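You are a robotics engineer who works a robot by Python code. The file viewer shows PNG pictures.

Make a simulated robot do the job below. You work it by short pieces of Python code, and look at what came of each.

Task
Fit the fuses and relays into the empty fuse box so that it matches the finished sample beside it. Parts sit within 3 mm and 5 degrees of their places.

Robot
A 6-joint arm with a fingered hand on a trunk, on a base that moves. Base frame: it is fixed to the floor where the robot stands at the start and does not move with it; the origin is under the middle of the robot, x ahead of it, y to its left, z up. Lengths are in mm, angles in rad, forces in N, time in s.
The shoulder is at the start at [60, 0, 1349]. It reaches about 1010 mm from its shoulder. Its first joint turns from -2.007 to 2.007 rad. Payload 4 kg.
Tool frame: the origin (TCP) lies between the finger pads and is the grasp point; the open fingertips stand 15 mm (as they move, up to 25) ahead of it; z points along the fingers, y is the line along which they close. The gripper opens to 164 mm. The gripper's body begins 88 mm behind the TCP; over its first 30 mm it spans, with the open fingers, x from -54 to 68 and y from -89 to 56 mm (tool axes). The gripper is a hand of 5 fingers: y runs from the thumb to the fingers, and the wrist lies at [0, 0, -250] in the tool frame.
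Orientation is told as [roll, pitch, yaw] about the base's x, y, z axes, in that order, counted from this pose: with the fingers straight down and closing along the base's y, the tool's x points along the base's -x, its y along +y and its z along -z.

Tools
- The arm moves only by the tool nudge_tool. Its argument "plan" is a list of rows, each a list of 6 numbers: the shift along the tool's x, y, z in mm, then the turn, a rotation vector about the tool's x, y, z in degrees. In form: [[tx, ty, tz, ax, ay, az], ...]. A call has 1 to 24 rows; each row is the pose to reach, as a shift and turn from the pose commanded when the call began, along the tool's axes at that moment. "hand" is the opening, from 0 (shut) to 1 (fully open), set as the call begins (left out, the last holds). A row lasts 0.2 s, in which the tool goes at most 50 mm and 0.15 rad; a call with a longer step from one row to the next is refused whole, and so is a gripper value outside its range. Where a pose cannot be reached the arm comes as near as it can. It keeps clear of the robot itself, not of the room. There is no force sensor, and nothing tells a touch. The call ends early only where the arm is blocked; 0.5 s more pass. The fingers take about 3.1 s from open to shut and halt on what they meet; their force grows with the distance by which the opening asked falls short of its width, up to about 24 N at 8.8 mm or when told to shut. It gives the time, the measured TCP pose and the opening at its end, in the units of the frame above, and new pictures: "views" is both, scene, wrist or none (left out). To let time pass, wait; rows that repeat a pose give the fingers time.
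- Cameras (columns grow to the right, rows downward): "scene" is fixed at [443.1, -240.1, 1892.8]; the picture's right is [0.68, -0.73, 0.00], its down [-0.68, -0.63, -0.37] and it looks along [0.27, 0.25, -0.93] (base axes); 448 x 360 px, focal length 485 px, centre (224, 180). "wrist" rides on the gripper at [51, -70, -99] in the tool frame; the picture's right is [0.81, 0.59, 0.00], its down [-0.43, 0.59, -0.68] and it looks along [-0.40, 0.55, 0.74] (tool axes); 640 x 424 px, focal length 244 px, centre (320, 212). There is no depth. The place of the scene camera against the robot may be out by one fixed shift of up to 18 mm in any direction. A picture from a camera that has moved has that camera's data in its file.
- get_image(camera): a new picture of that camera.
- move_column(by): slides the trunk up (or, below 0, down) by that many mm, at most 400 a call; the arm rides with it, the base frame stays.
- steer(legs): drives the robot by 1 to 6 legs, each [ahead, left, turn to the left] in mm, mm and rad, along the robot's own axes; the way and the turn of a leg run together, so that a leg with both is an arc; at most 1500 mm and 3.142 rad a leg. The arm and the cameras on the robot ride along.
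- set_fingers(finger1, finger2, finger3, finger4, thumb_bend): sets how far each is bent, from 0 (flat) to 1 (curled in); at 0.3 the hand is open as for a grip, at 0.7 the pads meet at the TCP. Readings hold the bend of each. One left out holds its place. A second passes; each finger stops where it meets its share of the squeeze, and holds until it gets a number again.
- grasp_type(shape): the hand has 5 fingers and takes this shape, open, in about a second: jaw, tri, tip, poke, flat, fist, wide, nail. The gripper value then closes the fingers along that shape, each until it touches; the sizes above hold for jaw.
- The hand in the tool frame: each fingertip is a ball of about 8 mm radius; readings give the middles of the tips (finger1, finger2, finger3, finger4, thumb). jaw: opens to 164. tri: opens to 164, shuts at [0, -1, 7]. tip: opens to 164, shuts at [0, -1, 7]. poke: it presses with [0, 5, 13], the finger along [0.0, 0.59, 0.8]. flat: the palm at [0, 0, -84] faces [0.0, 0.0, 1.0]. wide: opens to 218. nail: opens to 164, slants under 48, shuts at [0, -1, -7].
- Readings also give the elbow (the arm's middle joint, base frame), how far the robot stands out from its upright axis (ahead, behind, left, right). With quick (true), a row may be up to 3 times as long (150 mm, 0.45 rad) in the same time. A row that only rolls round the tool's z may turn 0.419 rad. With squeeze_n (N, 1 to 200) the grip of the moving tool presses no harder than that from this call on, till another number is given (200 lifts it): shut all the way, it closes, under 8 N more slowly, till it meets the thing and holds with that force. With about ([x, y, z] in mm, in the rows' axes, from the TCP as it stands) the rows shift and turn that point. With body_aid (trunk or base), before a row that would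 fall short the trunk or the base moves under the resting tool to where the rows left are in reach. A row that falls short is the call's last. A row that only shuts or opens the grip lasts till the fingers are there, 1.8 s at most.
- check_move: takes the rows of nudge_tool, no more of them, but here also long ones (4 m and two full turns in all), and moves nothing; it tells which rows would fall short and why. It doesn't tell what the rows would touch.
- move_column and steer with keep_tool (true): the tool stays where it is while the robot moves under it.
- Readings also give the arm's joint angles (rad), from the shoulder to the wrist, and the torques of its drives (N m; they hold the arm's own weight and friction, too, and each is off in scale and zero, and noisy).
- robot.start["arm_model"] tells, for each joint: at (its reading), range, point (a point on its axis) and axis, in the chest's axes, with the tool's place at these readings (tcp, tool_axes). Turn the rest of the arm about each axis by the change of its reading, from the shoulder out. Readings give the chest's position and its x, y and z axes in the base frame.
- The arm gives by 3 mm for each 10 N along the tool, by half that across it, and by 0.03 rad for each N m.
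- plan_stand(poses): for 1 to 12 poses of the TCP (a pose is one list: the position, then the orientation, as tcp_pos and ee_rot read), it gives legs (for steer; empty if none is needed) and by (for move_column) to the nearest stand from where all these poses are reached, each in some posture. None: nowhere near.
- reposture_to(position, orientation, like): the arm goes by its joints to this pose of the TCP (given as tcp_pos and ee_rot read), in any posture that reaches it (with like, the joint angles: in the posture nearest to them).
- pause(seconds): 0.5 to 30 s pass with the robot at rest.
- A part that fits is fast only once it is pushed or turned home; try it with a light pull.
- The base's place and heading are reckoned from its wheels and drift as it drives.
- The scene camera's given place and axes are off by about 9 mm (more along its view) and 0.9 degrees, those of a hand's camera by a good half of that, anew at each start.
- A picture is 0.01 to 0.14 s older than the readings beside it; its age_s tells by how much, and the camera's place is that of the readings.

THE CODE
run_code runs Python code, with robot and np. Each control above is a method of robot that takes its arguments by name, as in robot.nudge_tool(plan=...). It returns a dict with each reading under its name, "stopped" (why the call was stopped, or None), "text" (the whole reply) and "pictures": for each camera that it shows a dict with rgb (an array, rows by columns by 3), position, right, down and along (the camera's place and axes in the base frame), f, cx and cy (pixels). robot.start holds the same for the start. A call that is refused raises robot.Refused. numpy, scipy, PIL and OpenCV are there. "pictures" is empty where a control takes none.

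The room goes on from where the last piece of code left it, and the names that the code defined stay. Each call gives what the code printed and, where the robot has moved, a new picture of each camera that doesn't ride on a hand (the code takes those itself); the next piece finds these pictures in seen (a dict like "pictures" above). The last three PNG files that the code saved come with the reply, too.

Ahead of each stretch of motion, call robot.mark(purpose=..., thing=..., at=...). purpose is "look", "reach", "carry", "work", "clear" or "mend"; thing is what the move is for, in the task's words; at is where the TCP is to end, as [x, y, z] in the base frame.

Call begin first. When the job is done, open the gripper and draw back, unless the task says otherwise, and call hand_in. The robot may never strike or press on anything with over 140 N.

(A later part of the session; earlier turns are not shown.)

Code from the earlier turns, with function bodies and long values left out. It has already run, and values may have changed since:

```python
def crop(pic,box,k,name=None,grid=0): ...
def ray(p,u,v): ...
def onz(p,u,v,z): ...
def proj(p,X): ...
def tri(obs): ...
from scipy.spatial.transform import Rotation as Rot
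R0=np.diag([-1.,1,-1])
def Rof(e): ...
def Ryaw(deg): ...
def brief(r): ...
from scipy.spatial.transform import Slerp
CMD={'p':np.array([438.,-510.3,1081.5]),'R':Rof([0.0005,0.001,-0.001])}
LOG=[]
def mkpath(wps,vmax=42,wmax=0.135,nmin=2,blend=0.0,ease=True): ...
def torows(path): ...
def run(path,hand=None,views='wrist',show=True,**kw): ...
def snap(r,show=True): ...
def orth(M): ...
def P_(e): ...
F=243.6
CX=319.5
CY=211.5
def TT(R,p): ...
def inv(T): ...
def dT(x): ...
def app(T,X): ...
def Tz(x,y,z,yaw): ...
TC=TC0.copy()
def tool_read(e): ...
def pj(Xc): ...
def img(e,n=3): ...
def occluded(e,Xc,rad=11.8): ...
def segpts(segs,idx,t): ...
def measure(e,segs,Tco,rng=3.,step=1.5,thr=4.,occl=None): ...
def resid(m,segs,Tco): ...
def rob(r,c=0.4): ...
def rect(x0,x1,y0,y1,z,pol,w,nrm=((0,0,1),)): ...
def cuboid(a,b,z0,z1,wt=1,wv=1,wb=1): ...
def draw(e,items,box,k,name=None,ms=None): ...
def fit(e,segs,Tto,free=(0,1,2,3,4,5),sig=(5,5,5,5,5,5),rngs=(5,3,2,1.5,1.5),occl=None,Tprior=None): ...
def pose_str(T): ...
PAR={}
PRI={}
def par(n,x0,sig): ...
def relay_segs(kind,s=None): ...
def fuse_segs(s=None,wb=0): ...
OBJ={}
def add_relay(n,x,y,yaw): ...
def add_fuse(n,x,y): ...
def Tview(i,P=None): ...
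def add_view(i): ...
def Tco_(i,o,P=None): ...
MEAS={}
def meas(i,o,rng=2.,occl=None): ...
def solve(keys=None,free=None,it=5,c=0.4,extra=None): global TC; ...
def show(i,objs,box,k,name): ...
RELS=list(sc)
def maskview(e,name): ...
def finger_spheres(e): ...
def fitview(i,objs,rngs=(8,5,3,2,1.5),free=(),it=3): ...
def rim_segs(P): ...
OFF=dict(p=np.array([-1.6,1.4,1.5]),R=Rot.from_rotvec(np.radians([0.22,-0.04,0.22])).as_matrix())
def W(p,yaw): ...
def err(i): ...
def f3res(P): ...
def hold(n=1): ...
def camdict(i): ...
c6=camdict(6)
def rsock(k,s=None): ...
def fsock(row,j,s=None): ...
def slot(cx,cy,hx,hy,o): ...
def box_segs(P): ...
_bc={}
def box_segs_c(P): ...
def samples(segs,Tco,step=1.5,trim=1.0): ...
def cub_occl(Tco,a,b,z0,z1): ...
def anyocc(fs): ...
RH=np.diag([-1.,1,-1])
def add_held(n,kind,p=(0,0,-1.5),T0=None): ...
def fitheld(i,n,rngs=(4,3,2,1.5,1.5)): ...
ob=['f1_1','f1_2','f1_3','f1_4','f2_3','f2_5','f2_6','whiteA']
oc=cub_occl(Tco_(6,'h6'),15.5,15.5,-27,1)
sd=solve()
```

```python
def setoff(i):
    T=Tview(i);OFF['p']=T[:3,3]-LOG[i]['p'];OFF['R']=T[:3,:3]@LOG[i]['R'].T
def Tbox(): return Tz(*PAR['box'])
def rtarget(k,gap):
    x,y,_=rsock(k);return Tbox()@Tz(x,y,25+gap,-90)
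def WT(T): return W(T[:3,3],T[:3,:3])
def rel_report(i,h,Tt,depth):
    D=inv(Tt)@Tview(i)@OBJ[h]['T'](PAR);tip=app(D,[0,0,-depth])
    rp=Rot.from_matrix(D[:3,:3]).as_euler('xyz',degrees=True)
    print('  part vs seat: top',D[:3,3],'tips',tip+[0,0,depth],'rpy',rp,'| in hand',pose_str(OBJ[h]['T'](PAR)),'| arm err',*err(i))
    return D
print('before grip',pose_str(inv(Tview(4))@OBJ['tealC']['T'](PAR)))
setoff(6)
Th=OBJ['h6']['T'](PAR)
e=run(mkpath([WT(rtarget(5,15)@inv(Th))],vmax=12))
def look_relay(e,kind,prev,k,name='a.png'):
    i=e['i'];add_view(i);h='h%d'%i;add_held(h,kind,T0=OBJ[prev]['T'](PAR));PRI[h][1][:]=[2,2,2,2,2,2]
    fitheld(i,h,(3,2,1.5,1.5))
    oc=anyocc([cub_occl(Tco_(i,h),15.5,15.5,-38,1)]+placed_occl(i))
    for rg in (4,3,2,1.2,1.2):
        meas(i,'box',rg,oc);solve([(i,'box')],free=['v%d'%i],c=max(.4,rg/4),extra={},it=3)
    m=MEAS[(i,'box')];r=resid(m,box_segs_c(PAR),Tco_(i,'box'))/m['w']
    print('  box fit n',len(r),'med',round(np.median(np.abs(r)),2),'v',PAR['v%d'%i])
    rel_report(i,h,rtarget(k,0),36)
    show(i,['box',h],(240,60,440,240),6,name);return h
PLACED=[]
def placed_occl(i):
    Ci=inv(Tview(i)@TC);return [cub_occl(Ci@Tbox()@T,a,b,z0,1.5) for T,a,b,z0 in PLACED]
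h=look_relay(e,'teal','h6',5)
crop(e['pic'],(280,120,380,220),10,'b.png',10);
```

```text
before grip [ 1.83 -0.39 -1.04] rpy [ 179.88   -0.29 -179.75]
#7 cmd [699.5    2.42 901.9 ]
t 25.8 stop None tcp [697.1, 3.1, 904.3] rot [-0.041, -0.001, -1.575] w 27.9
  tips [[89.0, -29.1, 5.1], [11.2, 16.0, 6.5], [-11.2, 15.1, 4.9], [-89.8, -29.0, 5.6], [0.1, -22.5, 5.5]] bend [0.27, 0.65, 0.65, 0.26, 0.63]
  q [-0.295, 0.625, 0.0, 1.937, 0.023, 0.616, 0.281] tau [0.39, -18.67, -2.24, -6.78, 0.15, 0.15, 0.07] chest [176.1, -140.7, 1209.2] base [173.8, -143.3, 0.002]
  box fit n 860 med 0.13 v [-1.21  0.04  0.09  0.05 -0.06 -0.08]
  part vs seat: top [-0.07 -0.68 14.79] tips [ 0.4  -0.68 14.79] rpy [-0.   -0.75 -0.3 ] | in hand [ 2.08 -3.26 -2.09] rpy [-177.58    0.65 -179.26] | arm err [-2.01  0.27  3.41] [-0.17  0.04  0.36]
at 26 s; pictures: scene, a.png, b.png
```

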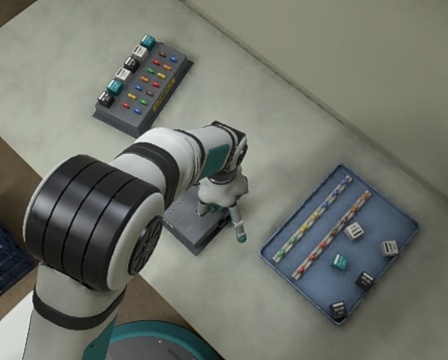

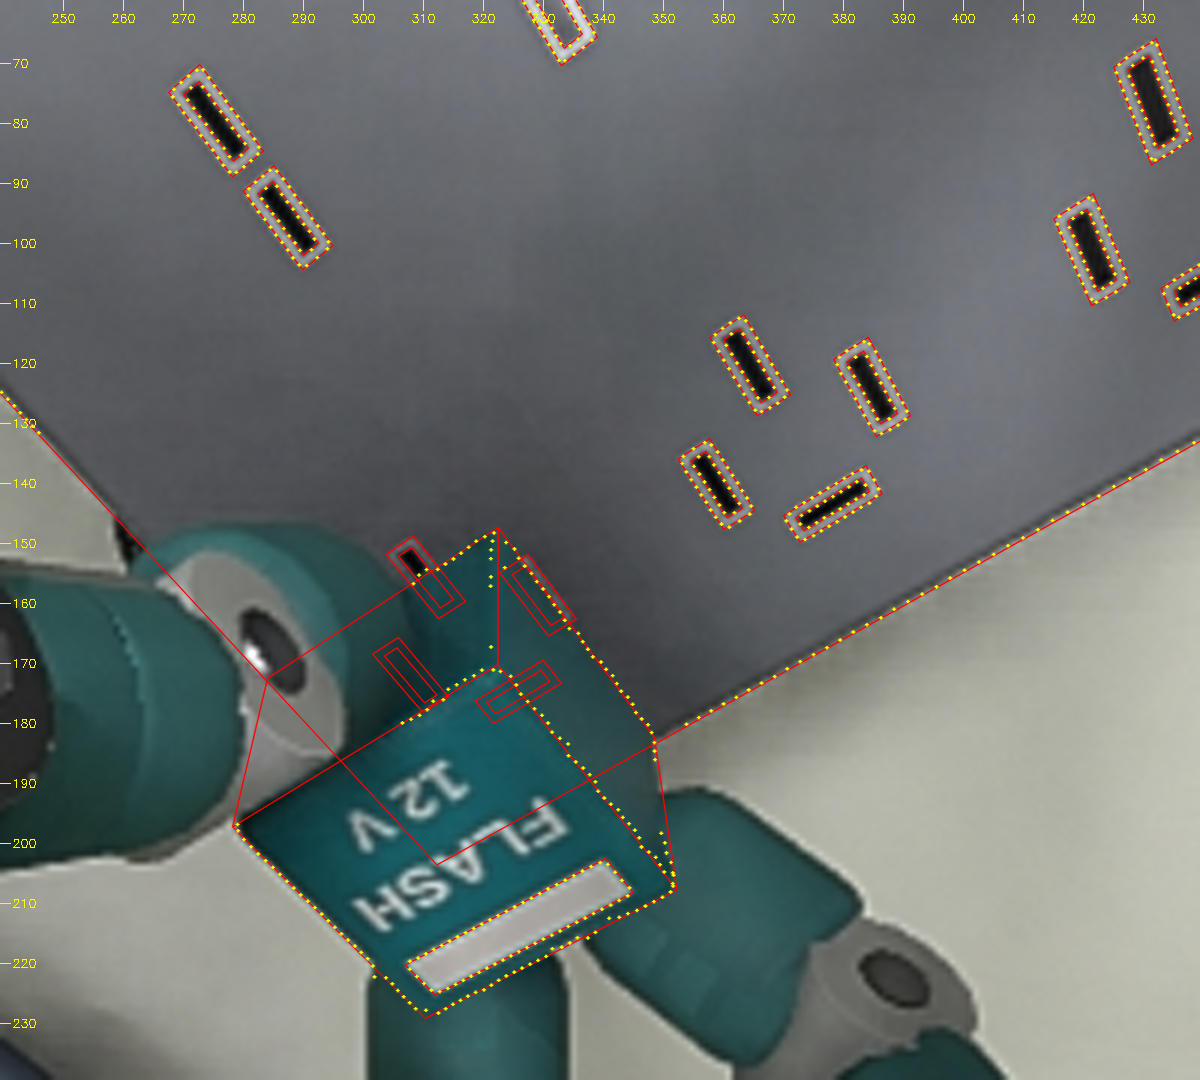

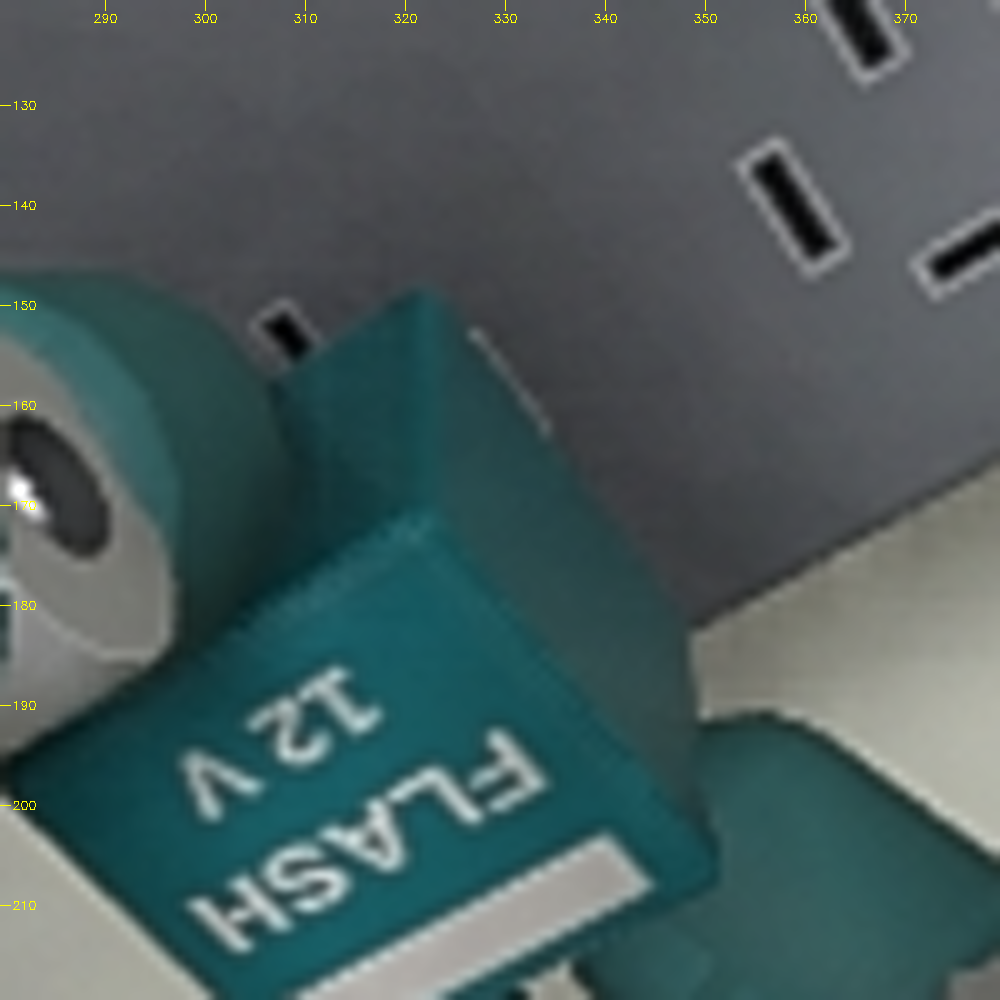

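```python
setoff(7)
Th=OBJ['h7']['T'](PAR).copy();Th[:3,3]+=np.array([-0.2,0.27,0.37])
Th=Th@dT(np.array([0,0,0,0.1,0.2,0]))
e=run([WT(rtarget(5,g)@inv(Th)) for g in (13.5,11,9,7)])
h=look_relay(e,'teal','h7',5)
crop(e['pic'],(280,120,380,220),10,'b.png',10);
```

```text
#8 cmd [699.93   2.58 894.48]
t 26.8 stop None tcp [697.9, 2.4, 898.0] rot [-0.041, 0.011, -1.577] w 28.1
  tips [[89.0, -29.1, 5.1], [11.4, 15.7, 4.9], [-11.2, 15.1, 4.9], [-89.8, -29.0, 5.6], [0.1, -22.5, 5.5]] bend [0.27, 0.65, 0.65, 0.26, 0.63]
  q [-0.29, 0.641, 0.0, 1.934, 0.042, 0.6, 0.262] tau [-0.18, -17.95, -2.31, -6.43, 0.32, 0.29, 0.09] chest [176.1, -141.0, 1209.2] base [173.8, -143.3, 0.002]
  box fit n 902 med 0.16 v [-0.63 -0.05 -0.89  0.05 -0.05 -0.03]
  part vs seat: top [-0.24  0.39  8.29] tips [0.07 0.73 8.29] rpy [ 0.54 -0.49  0.13] | in hand [ 1.94 -3.25 -2.08] rpy [-177.13    1.1  -179.66] | arm err [-1.37  0.44  4.34] [-0.04 -0.15  0.07]
at 27 s; pictures: scene, a.png, b.png
```

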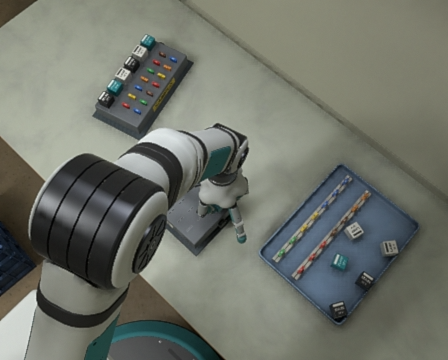

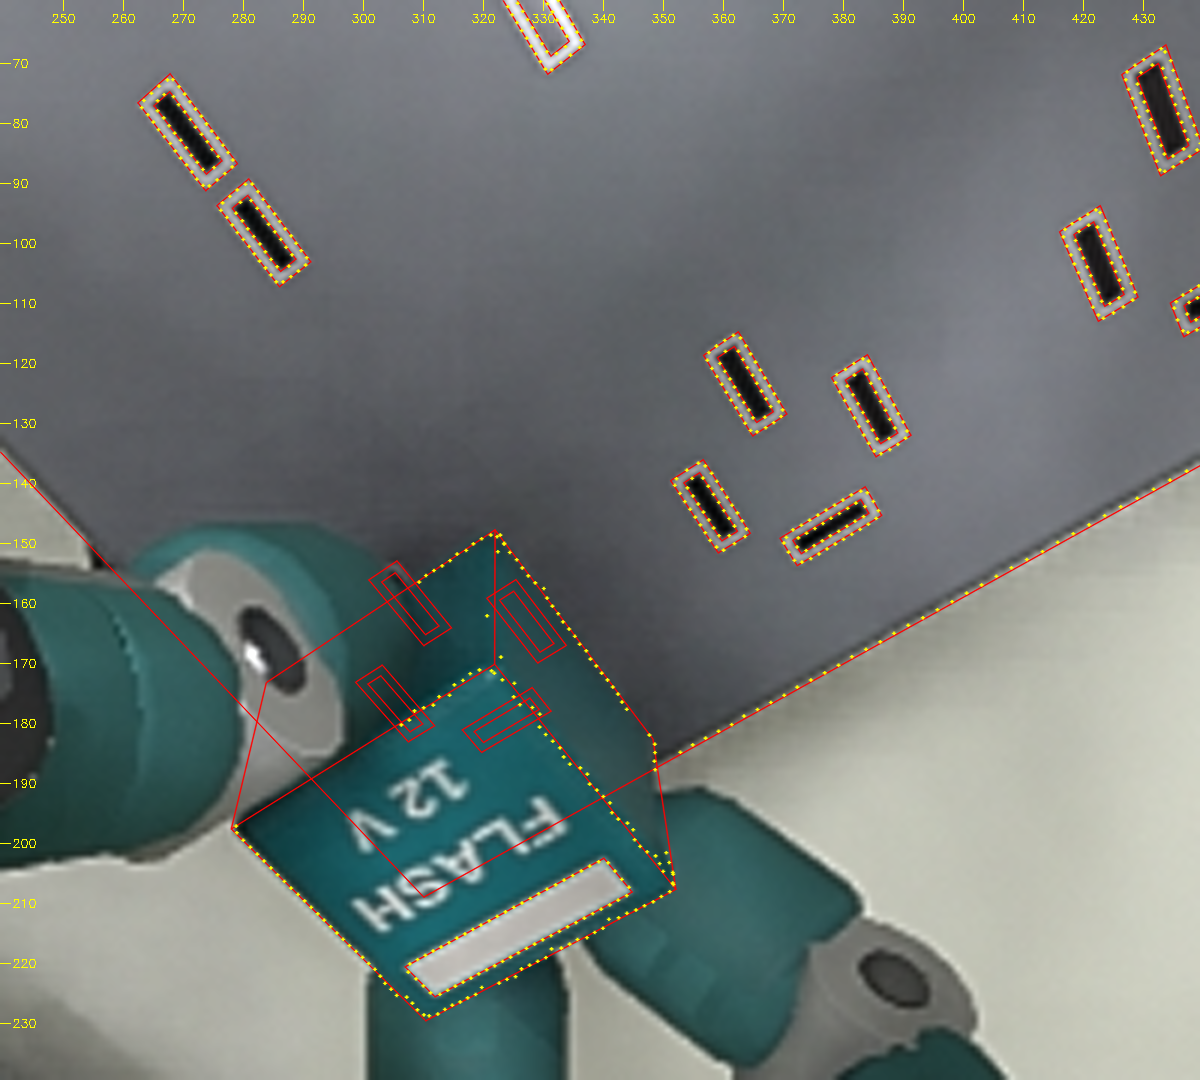

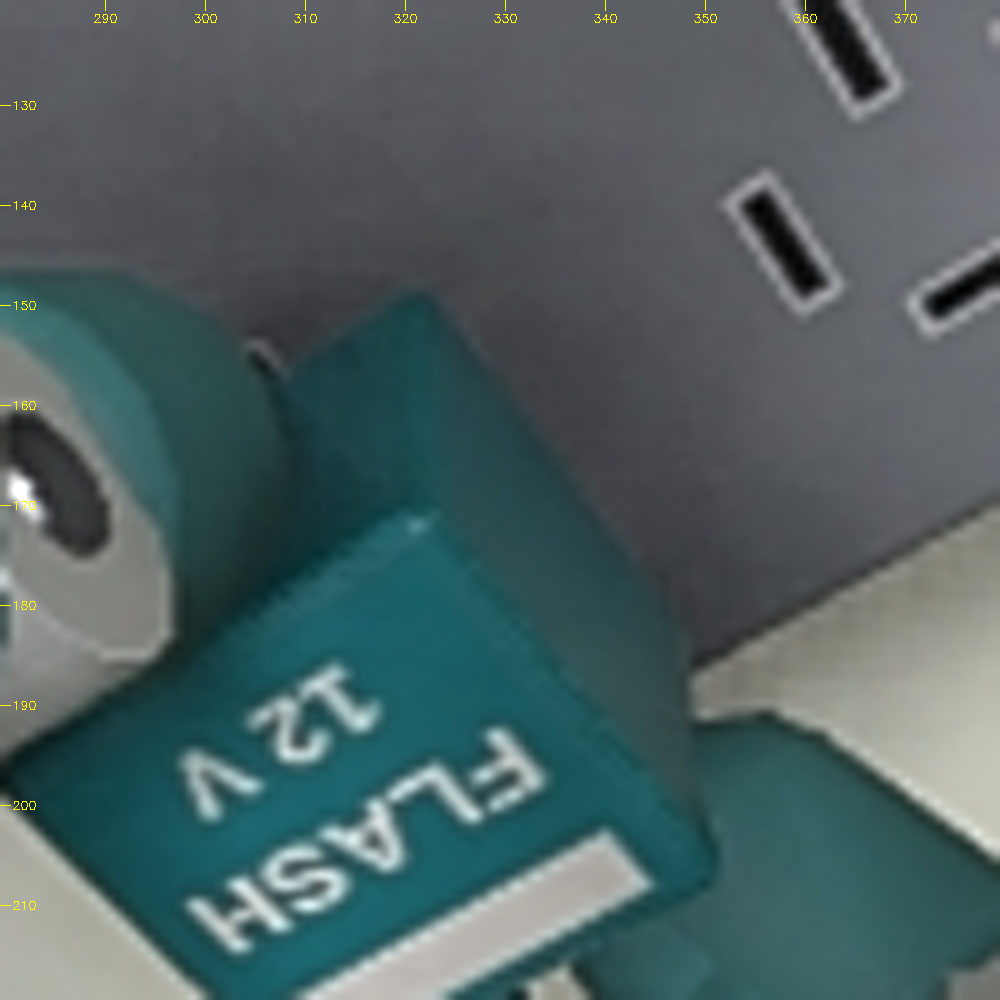

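```python
def down(ds,dxy=(0,0)): return [(CMD['p']+[dxy[0],dxy[1],-d],CMD['R'].copy()) for d in ds]
robot.mark(purpose='work',thing='teal relay',at=[697,3,889])
e=run(down([2,4,5.5],(-0.3,0)))
h=look_relay(e,'teal','h8',5)
```

```text
#9 cmd [699.63   2.58 888.98]
t 27.6 stop None tcp [697.2, 3.1, 896.3] rot [-0.034, 0.01, -1.576] w 28.0
  tips [[89.0, -29.1, 5.1], [11.4, 15.7, 4.9], [-11.2, 15.1, 4.9], [-89.8, -29.0, 5.6], [0.1, -22.5, 5.5]] bend [0.27, 0.65, 0.65, 0.26, 0.63]
  q [-0.291, 0.646, 0.0, 1.934, 0.038, 0.592, 0.264] tau [-0.24, -16.71, -2.13, -4.37, 0.36, 0.61, 0.2] chest [175.8, -141.1, 1209.3] base [173.8, -143.3, 0.002]
  box fit n 914 med 0.16 v [ 1.    1.41 -0.44  0.03  0.   -0.12]
  part vs seat: top [-0.49  0.23  5.63] tips [0.03 0.87 5.64] rpy [ 1.02 -0.84  0.42] | in hand [ 1.88 -3.17 -2.23] rpy [-176.82    1.37 -179.92] | arm err [-1.32  0.75  7.04] [-0.12 -0.31  0.09]
at 28 s; pictures: scene, a.png
```

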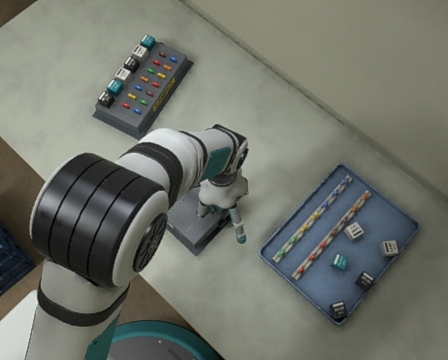

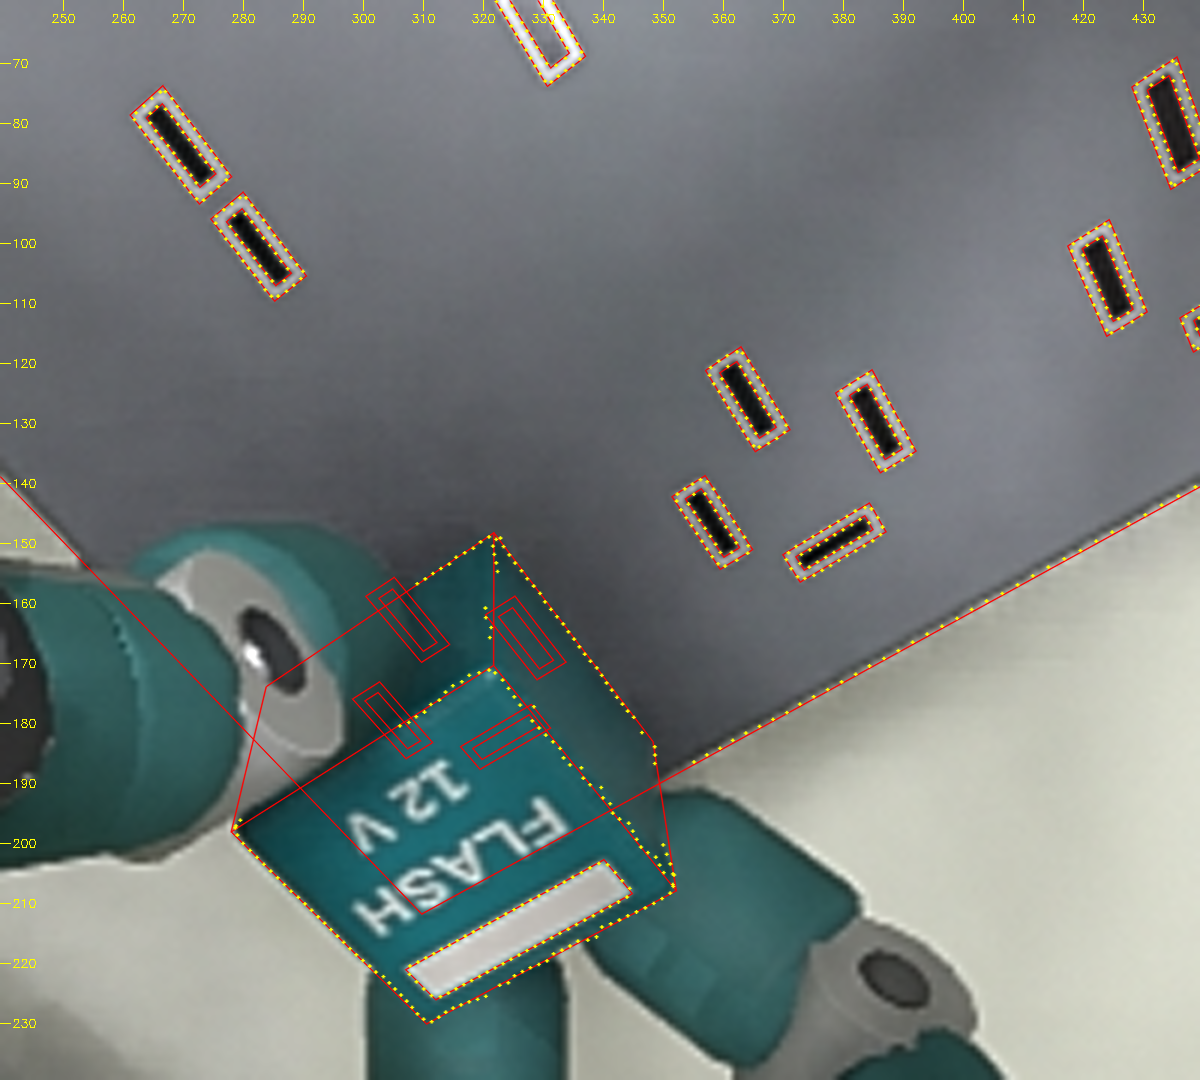

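```python
e=run(down([2.5,5,7.5]))
h=look_relay(e,'teal','h9',5)
```

```text
#10 cmd [699.63   2.58 881.48]
t 28.6 stop None tcp [697.9, 3.1, 889.8] rot [-0.039, 0.009, -1.576] w 29.5
  tips [[89.0, -29.1, 5.1], [11.4, 15.7, 4.9], [-10.8, 16.2, 5.4], [-89.8, -29.0, 5.6], [-0.1, -21.6, 6.1]] bend [0.27, 0.65, 0.65, 0.26, 0.63]
  q [-0.291, 0.661, 0.0, 1.929, 0.04, 0.585, 0.262] tau [-0.14, -13.78, -2.54, -3.11, 0.52, 0.14, 0.08] chest [175.5, -141.2, 1209.2] base [173.7, -143.3, 0.002]
  box fit n 912 med 0.2 v [-1.28 -0.06 -1.63  0.1  -0.1  -0.08]
  part vs seat: top [-0.47  0.64  0.43] tips [0.33 0.74 0.44] rpy [ 0.16 -1.28 -0.21] | in hand [ 2.02 -2.98 -3.07] rpy [-177.59    1.83 -179.25] | arm err [-1.13  0.59  8.5 ] [-0.07 -0.24  0.11]
at 29 s; pictures: scene, a.png
```

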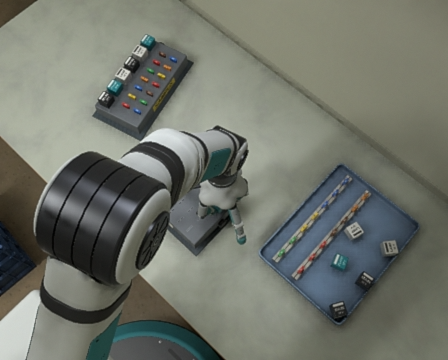

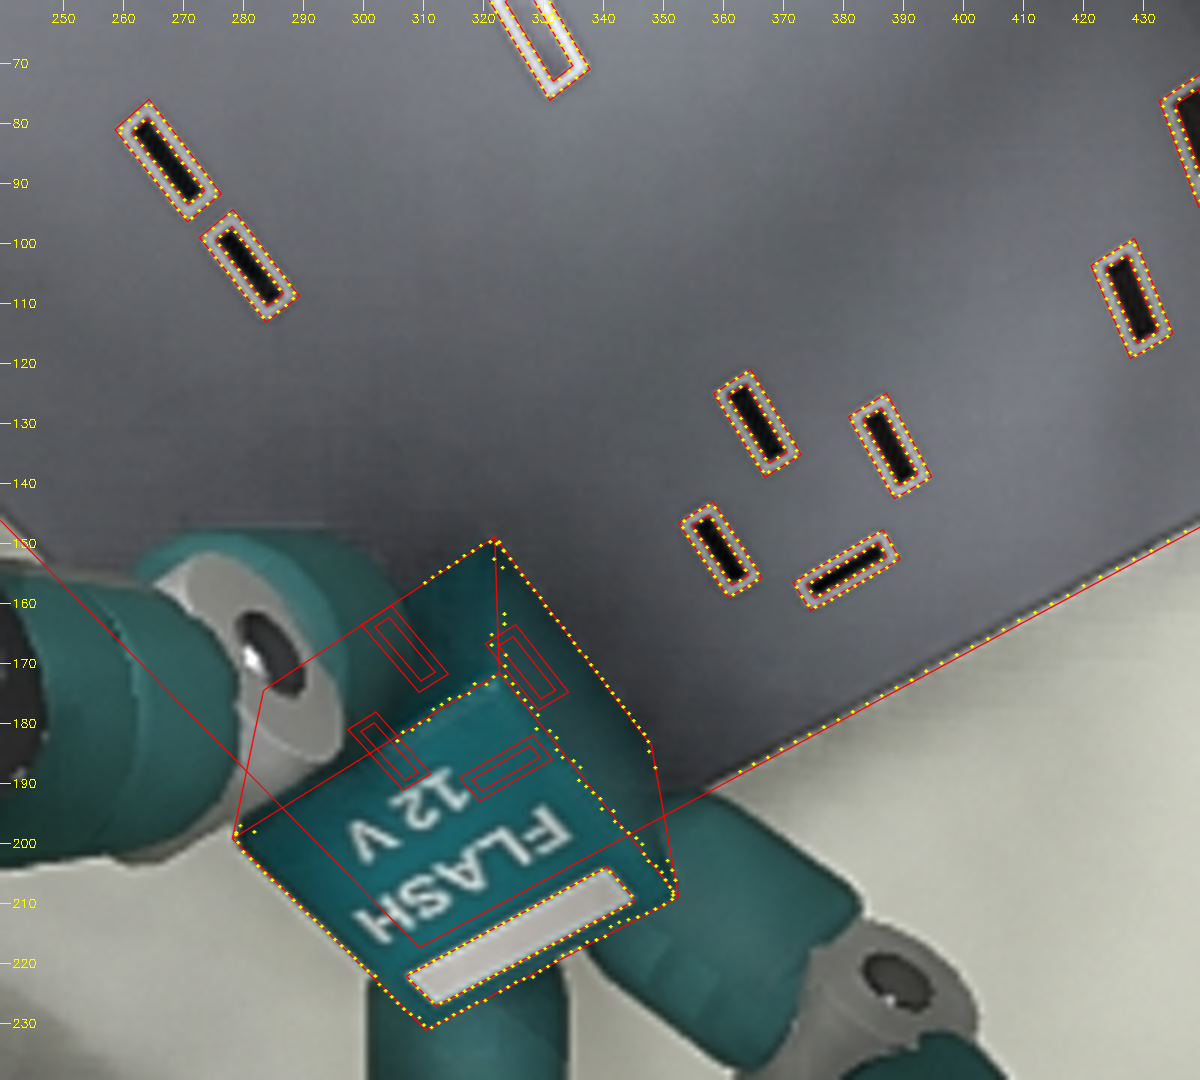

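```python
e=run(down([1.3,2.5]))
h=look_relay(e,'teal','h10',5)
```

```text
#11 cmd [699.63   2.58 878.98]
t 29.2 stop None tcp [697.7, 2.8, 888.8] rot [-0.039, 0.011, -1.576] w 29.8
  tips [[89.0, -29.1, 5.1], [11.4, 15.7, 4.9], [-11.2, 15.0, 5.5], [-89.8, -29.0, 5.6], [-0.1, -21.6, 6.1]] bend [0.27, 0.65, 0.65, 0.26, 0.62]
  q [-0.291, 0.665, 0.0, 1.927, 0.04, 0.583, 0.262] tau [-0.66, -12.81, -2.29, -3.71, 0.55, -0.14, 0.03] chest [174.9, -141.3, 1210.4] base [173.7, -143.3, 0.002]
  box fit n 917 med 0.19 v [ 0.34 -0.19 -1.07  0.03  0.02  0.02]
  part vs seat: top [-0.37  0.32  0.09] tips [0.32 0.48 0.1 ] rpy [ 0.26 -1.1  -0.51] | in hand [ 2.03 -3.32 -3.52] rpy [-177.48    1.63 -178.98] | arm err [-1.14  0.49 10.2 ] [-0.09 -0.22  0.1 ]
at 29 s; pictures: scene, a.png
```

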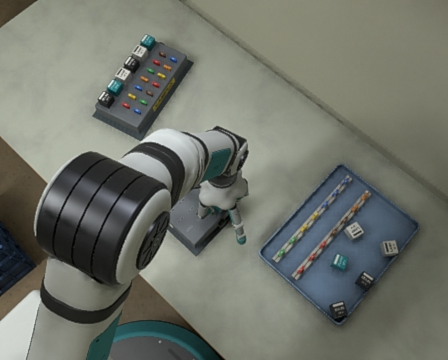

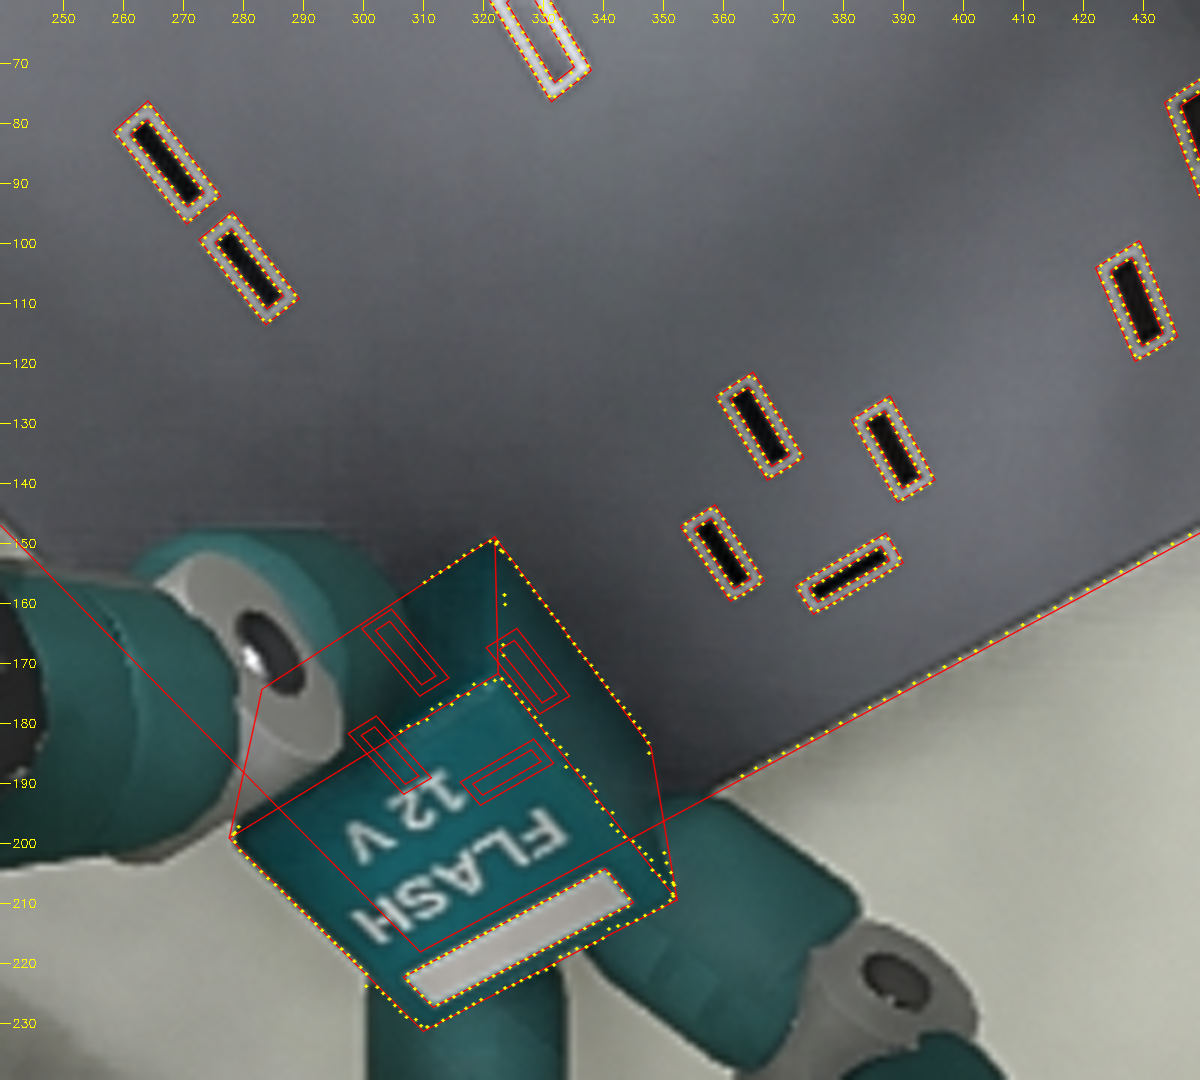

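```python
PLACED.append((Tz(*rsock(5)[:2],25,-90),15.5,15.5,-25))
def release_then(wps,pre=(6,7.5,12),vmax=42,wmax=0.142,blend=0.8):
    p0,R0_=CMD['p'].copy(),CMD['R'].copy()
    head=[(p0+[0,0,d],R0_) for d in pre]
    CMD['p']=head[-1][0].copy()
    try: tail=mkpath(wps,vmax=vmax,wmax=wmax,blend=blend)
    finally: CMD['p']=p0
    return head+tail
OFF['p']=np.array([-1.4,1.0,1.9]);OFF['R']=Rot.from_rotvec(np.radians([0.3,-0.15,0.3])).as_matrix()
x,y,yaw=PAR['whiteB']
path=release_then([(CMD['p']+[0,0,42],None),W([x-25,y+45,925],yaw-14),W([x,y,897],yaw)],pre=(6,7.5,13),wmax=0.149)
print(len(path));print(np.array(torows(path)))
```

```text
22
[[   0.07   -0.26   -5.99    0.      0.      0.  ]
 [   0.09   -0.32   -7.49    0.      0.      0.  ]
 [   0.15   -0.56  -12.99    0.      0.      0.  ]
 [  -0.67   -0.79  -31.12    0.      0.      0.  ]
 [ -14.72    6.38  -42.4    -0.01   -0.16   -6.46]
 [ -33.87   16.7   -43.4    -0.04   -0.36  -14.7 ]
 [ -53.12   27.07  -44.21   -0.06   -0.57  -22.94]
 [ -72.37   37.44  -45.02   -0.07   -0.77  -31.18]
 [ -91.62   47.8   -45.82   -0.09   -0.97  -39.41]
 [-110.86   58.17  -46.63   -0.11   -1.18  -47.65]
 [-130.11   68.54  -47.44   -0.13   -1.38  -55.89]
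 [-149.36   78.91  -48.25   -0.15   -1.58  -64.13]
 [-168.61   89.28  -49.06   -0.17   -1.78  -72.36]
 [-187.85   99.65  -49.86   -0.19   -1.99  -80.6 ]
 [-207.1   110.02  -50.67   -0.21   -2.19  -88.84]
 [-226.35  120.39  -51.48   -0.23   -2.4   -97.08]
 [-245.6   130.76  -52.29   -0.25   -2.6  -105.32]
 [-264.85  141.13  -53.1    -0.27   -2.8  -113.55]
 [-284.88  152.06  -52.16   -0.29   -3.   -121.79]
 [-308.58  165.56  -43.06   -0.15   -3.14 -130.03]
 [-327.09  176.37  -32.43    0.01   -3.21 -135.8 ]
 [-335.07  181.03  -27.77    0.08   -3.24 -138.27]]
at 29 s; pictures: none, as the robot has not moved
```

```python
robot.mark(purpose='reach',thing='white relay',at=[x,y,859])
e=run(path,hand=0.30)
TRAY=[o for o in OBJ if o[:2] in('f1','f2')]+['whiteA','whiteB','tealB','blackA','blackB']
def look_tray(e,tgt,name='a.png',box=(200,40,480,280),k=4.5):
    i=e['i'];add_view(i);PRI['v%d'%i][1][:]=[.7,.7,.7,.12,.12,.12]
    old=PAR[tgt].copy()
    for rg in (4,3,2,1.5):
        Tt=Tview(i)
        for o in TRAY:
            others=[cub_occl(Tco_(i,q),15,15,-27,1) for q in TRAY if q!=o and q[0]!='f']
            meas(i,o,rg if o[0]!='f' else min(rg,2.5),anyocc(others) if others else None)
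        solve([(i,o) for o in TRAY],free=['v%d'%i],c=max(.4,rg/4),it=3,extra={})
    q={o:(len(MEAS[(i,o)]['t']),round(float(np.median(np.abs(resid(MEAS[(i,o)],OBJ[o]['segs'](PAR),Tco_(i,o))/MEAS[(i,o)]['w']))),2)) for o in TRAY if (i,o) in MEAS}
    print('  fits',q);print('  v',PAR['v%d'%i],'arm err',*err(i));print('  target in tool',pose_str(inv(Tview(i))@OBJ[tgt]['T'](PAR)))
    show(i,TRAY,box,k,name)
look_tray(e,'whiteB')
```

```text
#12 cmd [ 879.84 -333.69  895.1 ]
t 34.7 stop None tcp [879.8, -332.2, 897.4] rot [0.004, 0.007, 0.838] w 49.4
  tips [[113.6, -36.8, -10.6], [19.1, 26.9, 7.0], [-18.9, 25.8, 6.5], [-112.9, -36.0, -11.1], [-1.0, -31.8, 5.7]] bend [0.0, 0.58, 0.58, 0.0, 0.58]
  q [0.286, 1.031, 0.0, 1.173, -0.005, 0.942, -2.693] tau [0.19, -26.8, -1.79, -8.7, -0.01, 0.18, -0.01] chest [177.7, -141.8, 1209.1] base [173.7, -143.3, 0.002]
  fits {'f1_1': (35, 0.42), 'f2_2': (37, 0.44), 'f1_2': (35, 0.28), 'f2_3': (32, 0.28), 'f1_3': (9, 0.1), 'f1_4': (16, 0.23), 'f2_5': (36, 0.24), 'f1_5': (33, 0.26), 'f2_6': (39, 0.18), 'f1_6': (30, 0.31), 'whiteA': (59, 0.25), 'whiteB': (201, 0.18), 'tealB': (27, 0.27), 'blackA': (225, 0.5)}
  v [ 0.69  0.18 -0.61  0.07 -0.12 -0.1 ] arm err [-0.67  1.93  3.09] [0.16 0.13 0.21]
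  target in tool [ 1.   -0.15 36.54] rpy [179.88   0.29 179.91]
at 35 s; pictures: scene, a.png
```

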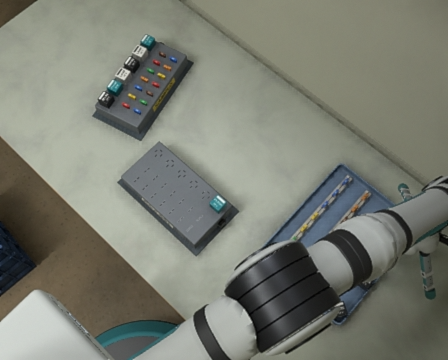

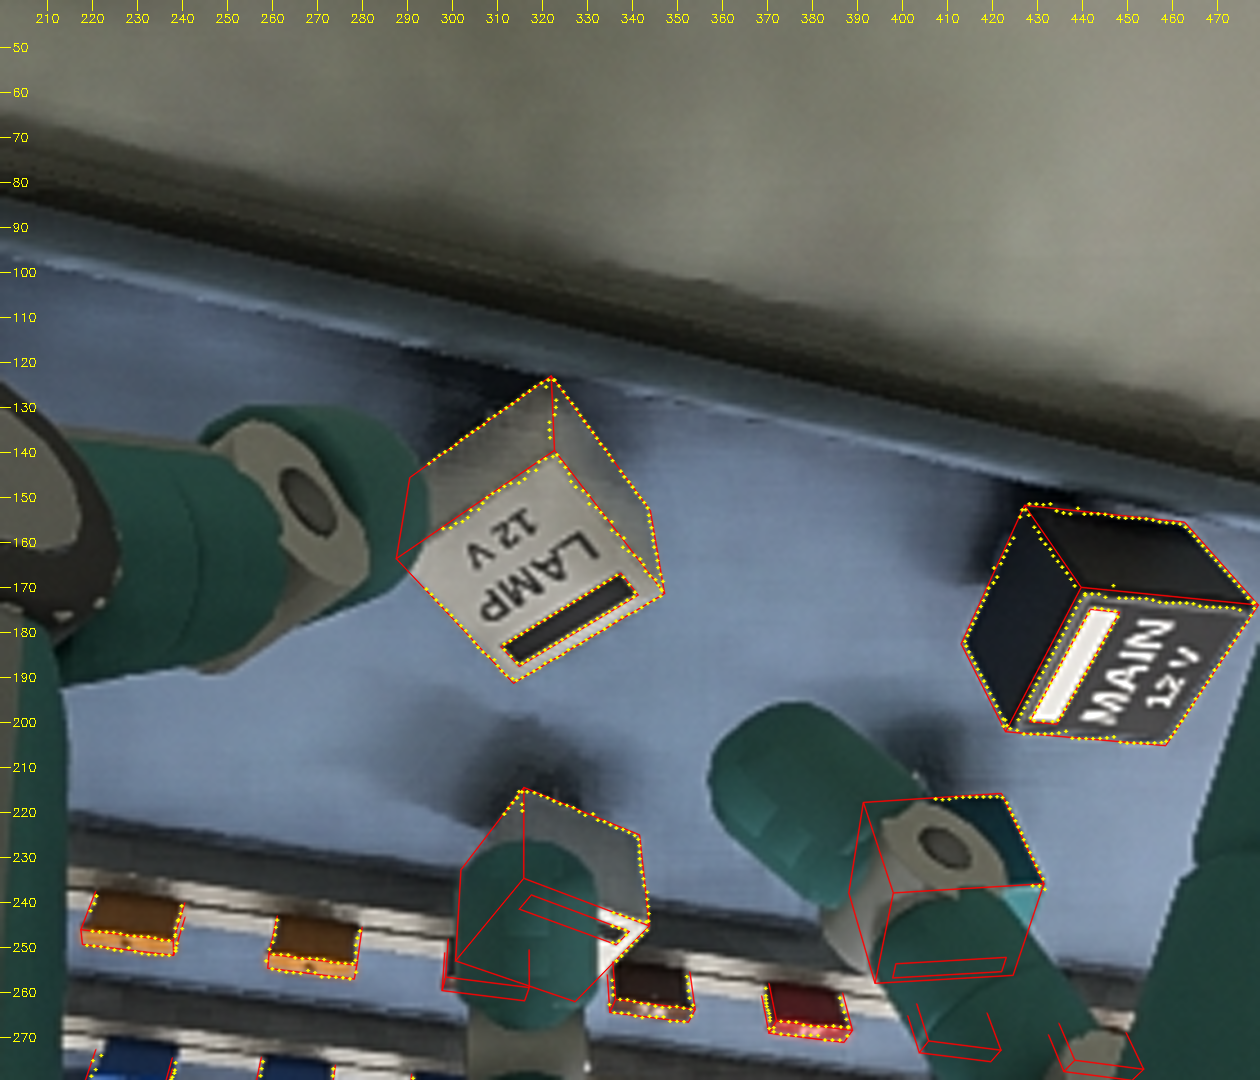

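```python
def grasp_pose(tgt,inhand): return OBJ[tgt]['T'](PAR)@inv(TT(RH,inhand))
def pick_relay(tgt):
    setoff(LOG[-1]['i'])
    T=grasp_pose(tgt,(0.3,-1.0,-2.8));p,R=WT(T)
    e=run(mkpath([(p+[0,0,22],R),(p,R)],vmax=16,blend=0.5),show=False)
    look_tray(e,tgt,name=None)
    D=inv(Tview(e['i']))@OBJ[tgt]['T'](PAR)
    m=MEAS[(e['i'],tgt)];q=np.median(np.abs(resid(m,OBJ[tgt]['segs'](PAR),Tco_(e['i'],tgt))/m['w']))
    if np.abs(D[:3,3]-[0.3,-1,-2.8]).max()>2.5 or q>0.45:
        print('NOT GRIPPING');show(e['i'],TRAY,(240,110,420,290),6,'a.png');return False
    e=run(hold(1),hand=0.0);TRAY.remove(tgt)
    crop(e['pic'],(240,110,420,290),5,'a.png',10)
    return 26<e['r']['gripper_width']<32
def carry_relay(kind,k,Thp,via=None,gap=17):
    yaw0=np.degrees(Rot.from_matrix(CMD['R']@R0.T).as_euler('xyz')[2])
    p0=CMD['p'].copy()
    OFF['p']=np.array([-1.7,0.3,3.4]);OFF['R']=Rot.from_rotvec(np.radians([-0.05,0.0,0.3])).as_matrix()
    ph,Rh=WT(rtarget(k,48)@inv(Thp));pe,Re=WT(rtarget(k,gap)@inv(Thp))
    u=ph-p0;u[2]=0;u/=np.linalg.norm(u)
    wps=[(p0+[0,0,44],None)]
    sl=Slerp([0,1],Rot.from_matrix([CMD['R'],Rh]))
    wps+=[(np.r_[(p0+u*70)[:2],ph[2]],sl([0.18]).as_matrix()[0]),(ph,Rh),(pe,Re)]
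    path=mkpath(wps,vmax=42,wmax=0.149,blend=0.6)
    return path
ok=pick_relay('whiteB');print(ok)
THP=OBJ['h7']['T'](PAR).copy();THP[:3,3]=[0.8,-3.1,-3.8];THP[:3,:3]=RH@Rot.from_euler('x',2.4,degrees=True).as_matrix()
print(pose_str(THP))
path=carry_relay('white',4,THP);print(len(path));print(np.array([p for p,R in path]))
```

```text
fits {'f2_1': (6, 1.16), 'f1_1': (39, 0.28), 'f2_2': (43, 0.33), 'f1_2': (40, 0.35), 'f2_3': (32, 0.2), 'f1_3': (9, 0.24), 'f2_4': (7, 0.33), 'f1_4': (22, 0.27), 'f2_5': (44, 0.21), 'f1_5': (38, 0.28), 'f2_6': (30, 0.19), 'f1_6': (25, 0.32), 'whiteA': (63, 0.22), 'whiteB': (267, 0.18), 'tealB': (37, 0.55), 'blackA': (150, 0.64)}
  v [-0.39  0.47 -0.51  0.2  -0.04 -0.03] arm err [-2.16  2.59  2.93] [-0.05 -0.24  0.07]
  target in tool [-0.21 -2.57 -2.94] rpy [-179.58   -0.09  179.86]
#14 cmd [ 878.56 -333.72  855.76]
t 37.9 stop None tcp [875.7, -331.9, 858.8] rot [-0.005, 0.001, 0.838] w 27.8
  tips [[100.6, -33.0, -1.0], [7.3, 15.0, 5.0], [-8.5, 16.2, 4.8], [-102.6, -33.3, -3.2], [-0.4, -21.9, 5.2]] bend [0.16, 0.66, 0.66, 0.15, 0.63]
  q [0.288, 1.087, 0.0, 1.178, -0.002, 0.869, -2.697] tau [1.03, -28.04, -2.28, -8.43, 0.1, 0.08, 0.11] chest [177.8, -141.8, 1209.1] base [173.7, -143.3, 0.002]
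True
[ 0.8 -3.1 -3.8] rpy [-177.6    0.  -180. ]
20
[[ 878.56 -333.72  876.28]
 [ 874.03 -324.2   903.84]
 [ 864.26 -303.65  915.78]
 [ 854.24 -282.58  926.95]
 [ 843.85 -260.73  933.15]
 [ 833.01 -237.94  933.43]
 [ 822.15 -215.11  933.43]
 [ 811.3  -192.29  933.43]
 [ 800.44 -169.46  933.43]
 [ 789.58 -146.63  933.43]
 [ 778.73 -123.8   933.43]
 [ 767.87 -100.98  933.43]
 [ 757.01  -78.15  933.43]
 [ 746.16  -55.32  933.43]
 [ 735.3   -32.49  933.43]
 [ 724.44   -9.67  933.43]
 [ 713.58   13.16  933.43]
 [ 703.51   34.35  930.47]
 [ 700.07   41.57  914.74]
 [ 700.07   41.57  902.43]]
at 38 s; pictures: scene, a.png
```

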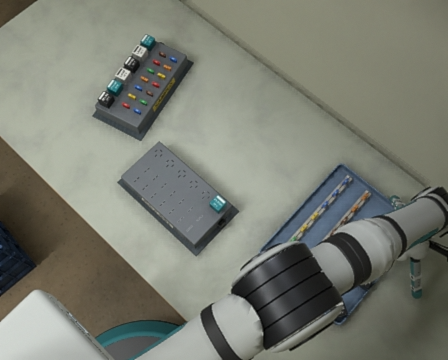

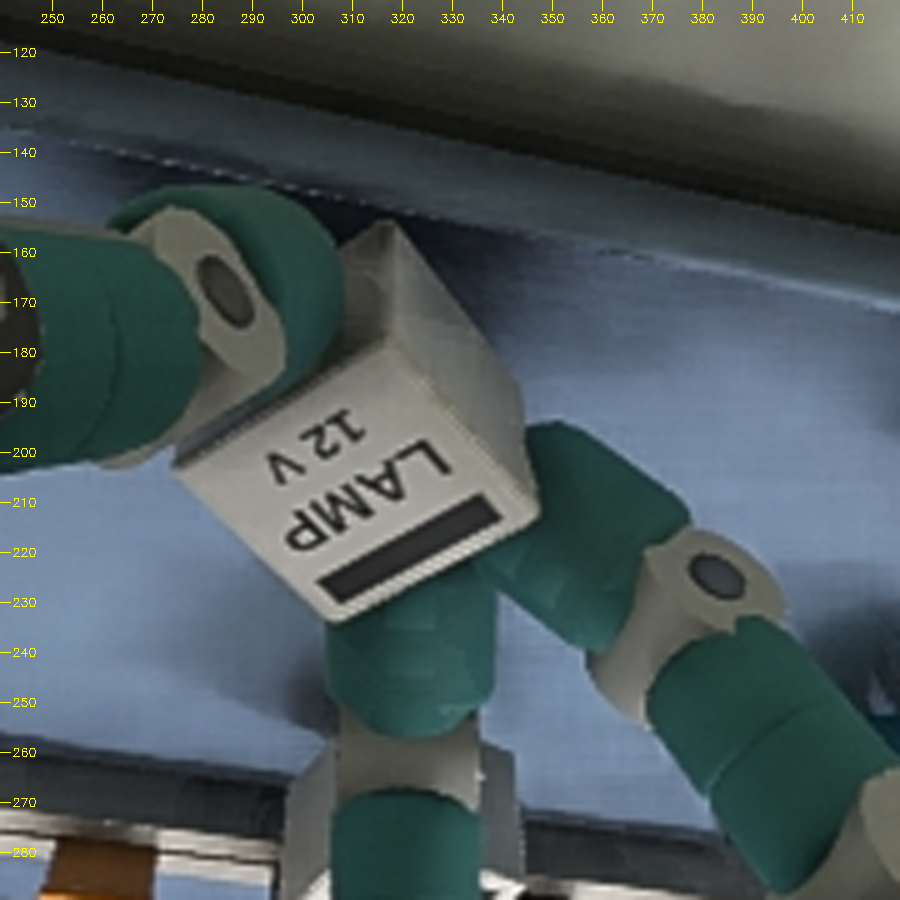

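```python
def carry_relay(kind,k,Thp,gap=17):
    p0=CMD['p'].copy()
    OFF['p']=np.array([-1.7,0.3,3.4]);OFF['R']=Rot.from_rotvec(np.radians([-0.05,0.0,0.3])).as_matrix()
    ph,Rh=WT(rtarget(k,46)@inv(Thp));pe,Re=WT(rtarget(k,gap)@inv(Thp))
    u=ph-p0;u[2]=0;u/=np.linalg.norm(u)
    sl=Slerp([0,1],Rot.from_matrix([CMD['R'],Rh]))
    wps=[(p0+[0,0,48],None),(np.r_[(p0+u*70)[:2],ph[2]+3],sl([0.18]).as_matrix()[0]),(ph,Rh)]
    path=mkpath(wps,vmax=42,wmax=0.149,blend=0.6)
    return path+[(ph+(pe-ph)*s,Re) for s in (0.3,0.72,1.0)]
def do_carry(kind,k,name):
    T=rtarget(k,0)@inv(THP);robot.mark(purpose='carry',thing=name,at=[round(float(v)) for v in T[:3,3]])
    path=carry_relay(kind,k,THP);print(len(path))
    e=run(path)
    add_held('hp',kind,T0=THP);PRI['hp'][1][:]=[3,3,2,3,2,3]
    add_view(e['i']);fitheld(e['i'],'hp',(6,4,3,2));MEAS.pop((e['i'],'hp'))
    return look_relay(e,kind,'hp',k)
h=do_carry('white',4,'white relay')
```

```text
23
#15 cmd [700.07  41.57 902.43]
t 43.5 stop None tcp [697.1, 41.5, 903.7] rot [-0.04, 0.006, -1.584] w 27.1
  tips [[88.3, -28.6, 5.1], [9.5, 13.4, 5.4], [-10.5, 15.1, 4.6], [-90.2, -29.3, 4.7], [-0.6, -22.7, 6.4]] bend [0.27, 0.66, 0.66, 0.27, 0.62]
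  q [-0.37, 0.646, 0.0, 1.894, 0.035, 0.635, 0.356] tau [1.23, -21.0, -0.86, -6.85, 0.13, 0.08, 0.0] chest [175.4, -140.3, 1208.9] base [173.7, -143.3, 0.002]
  box fit n 1042 med 0.11 v [-0.21 -0.06 -1.76  0.08 -0.03 -0.01]
  part vs seat: top [ 0.21 -3.15 18.15] tips [ 0.4  -3.5  18.15] rpy [-0.54 -0.31 -1.11] | in hand [-0.61 -5.06 -4.67] rpy [-178.13    0.44 -178.93] | arm err [-2.92  1.52  3.6 ] [0.12 0.01 0.24]
at 44 s; pictures: scene, a.png
```

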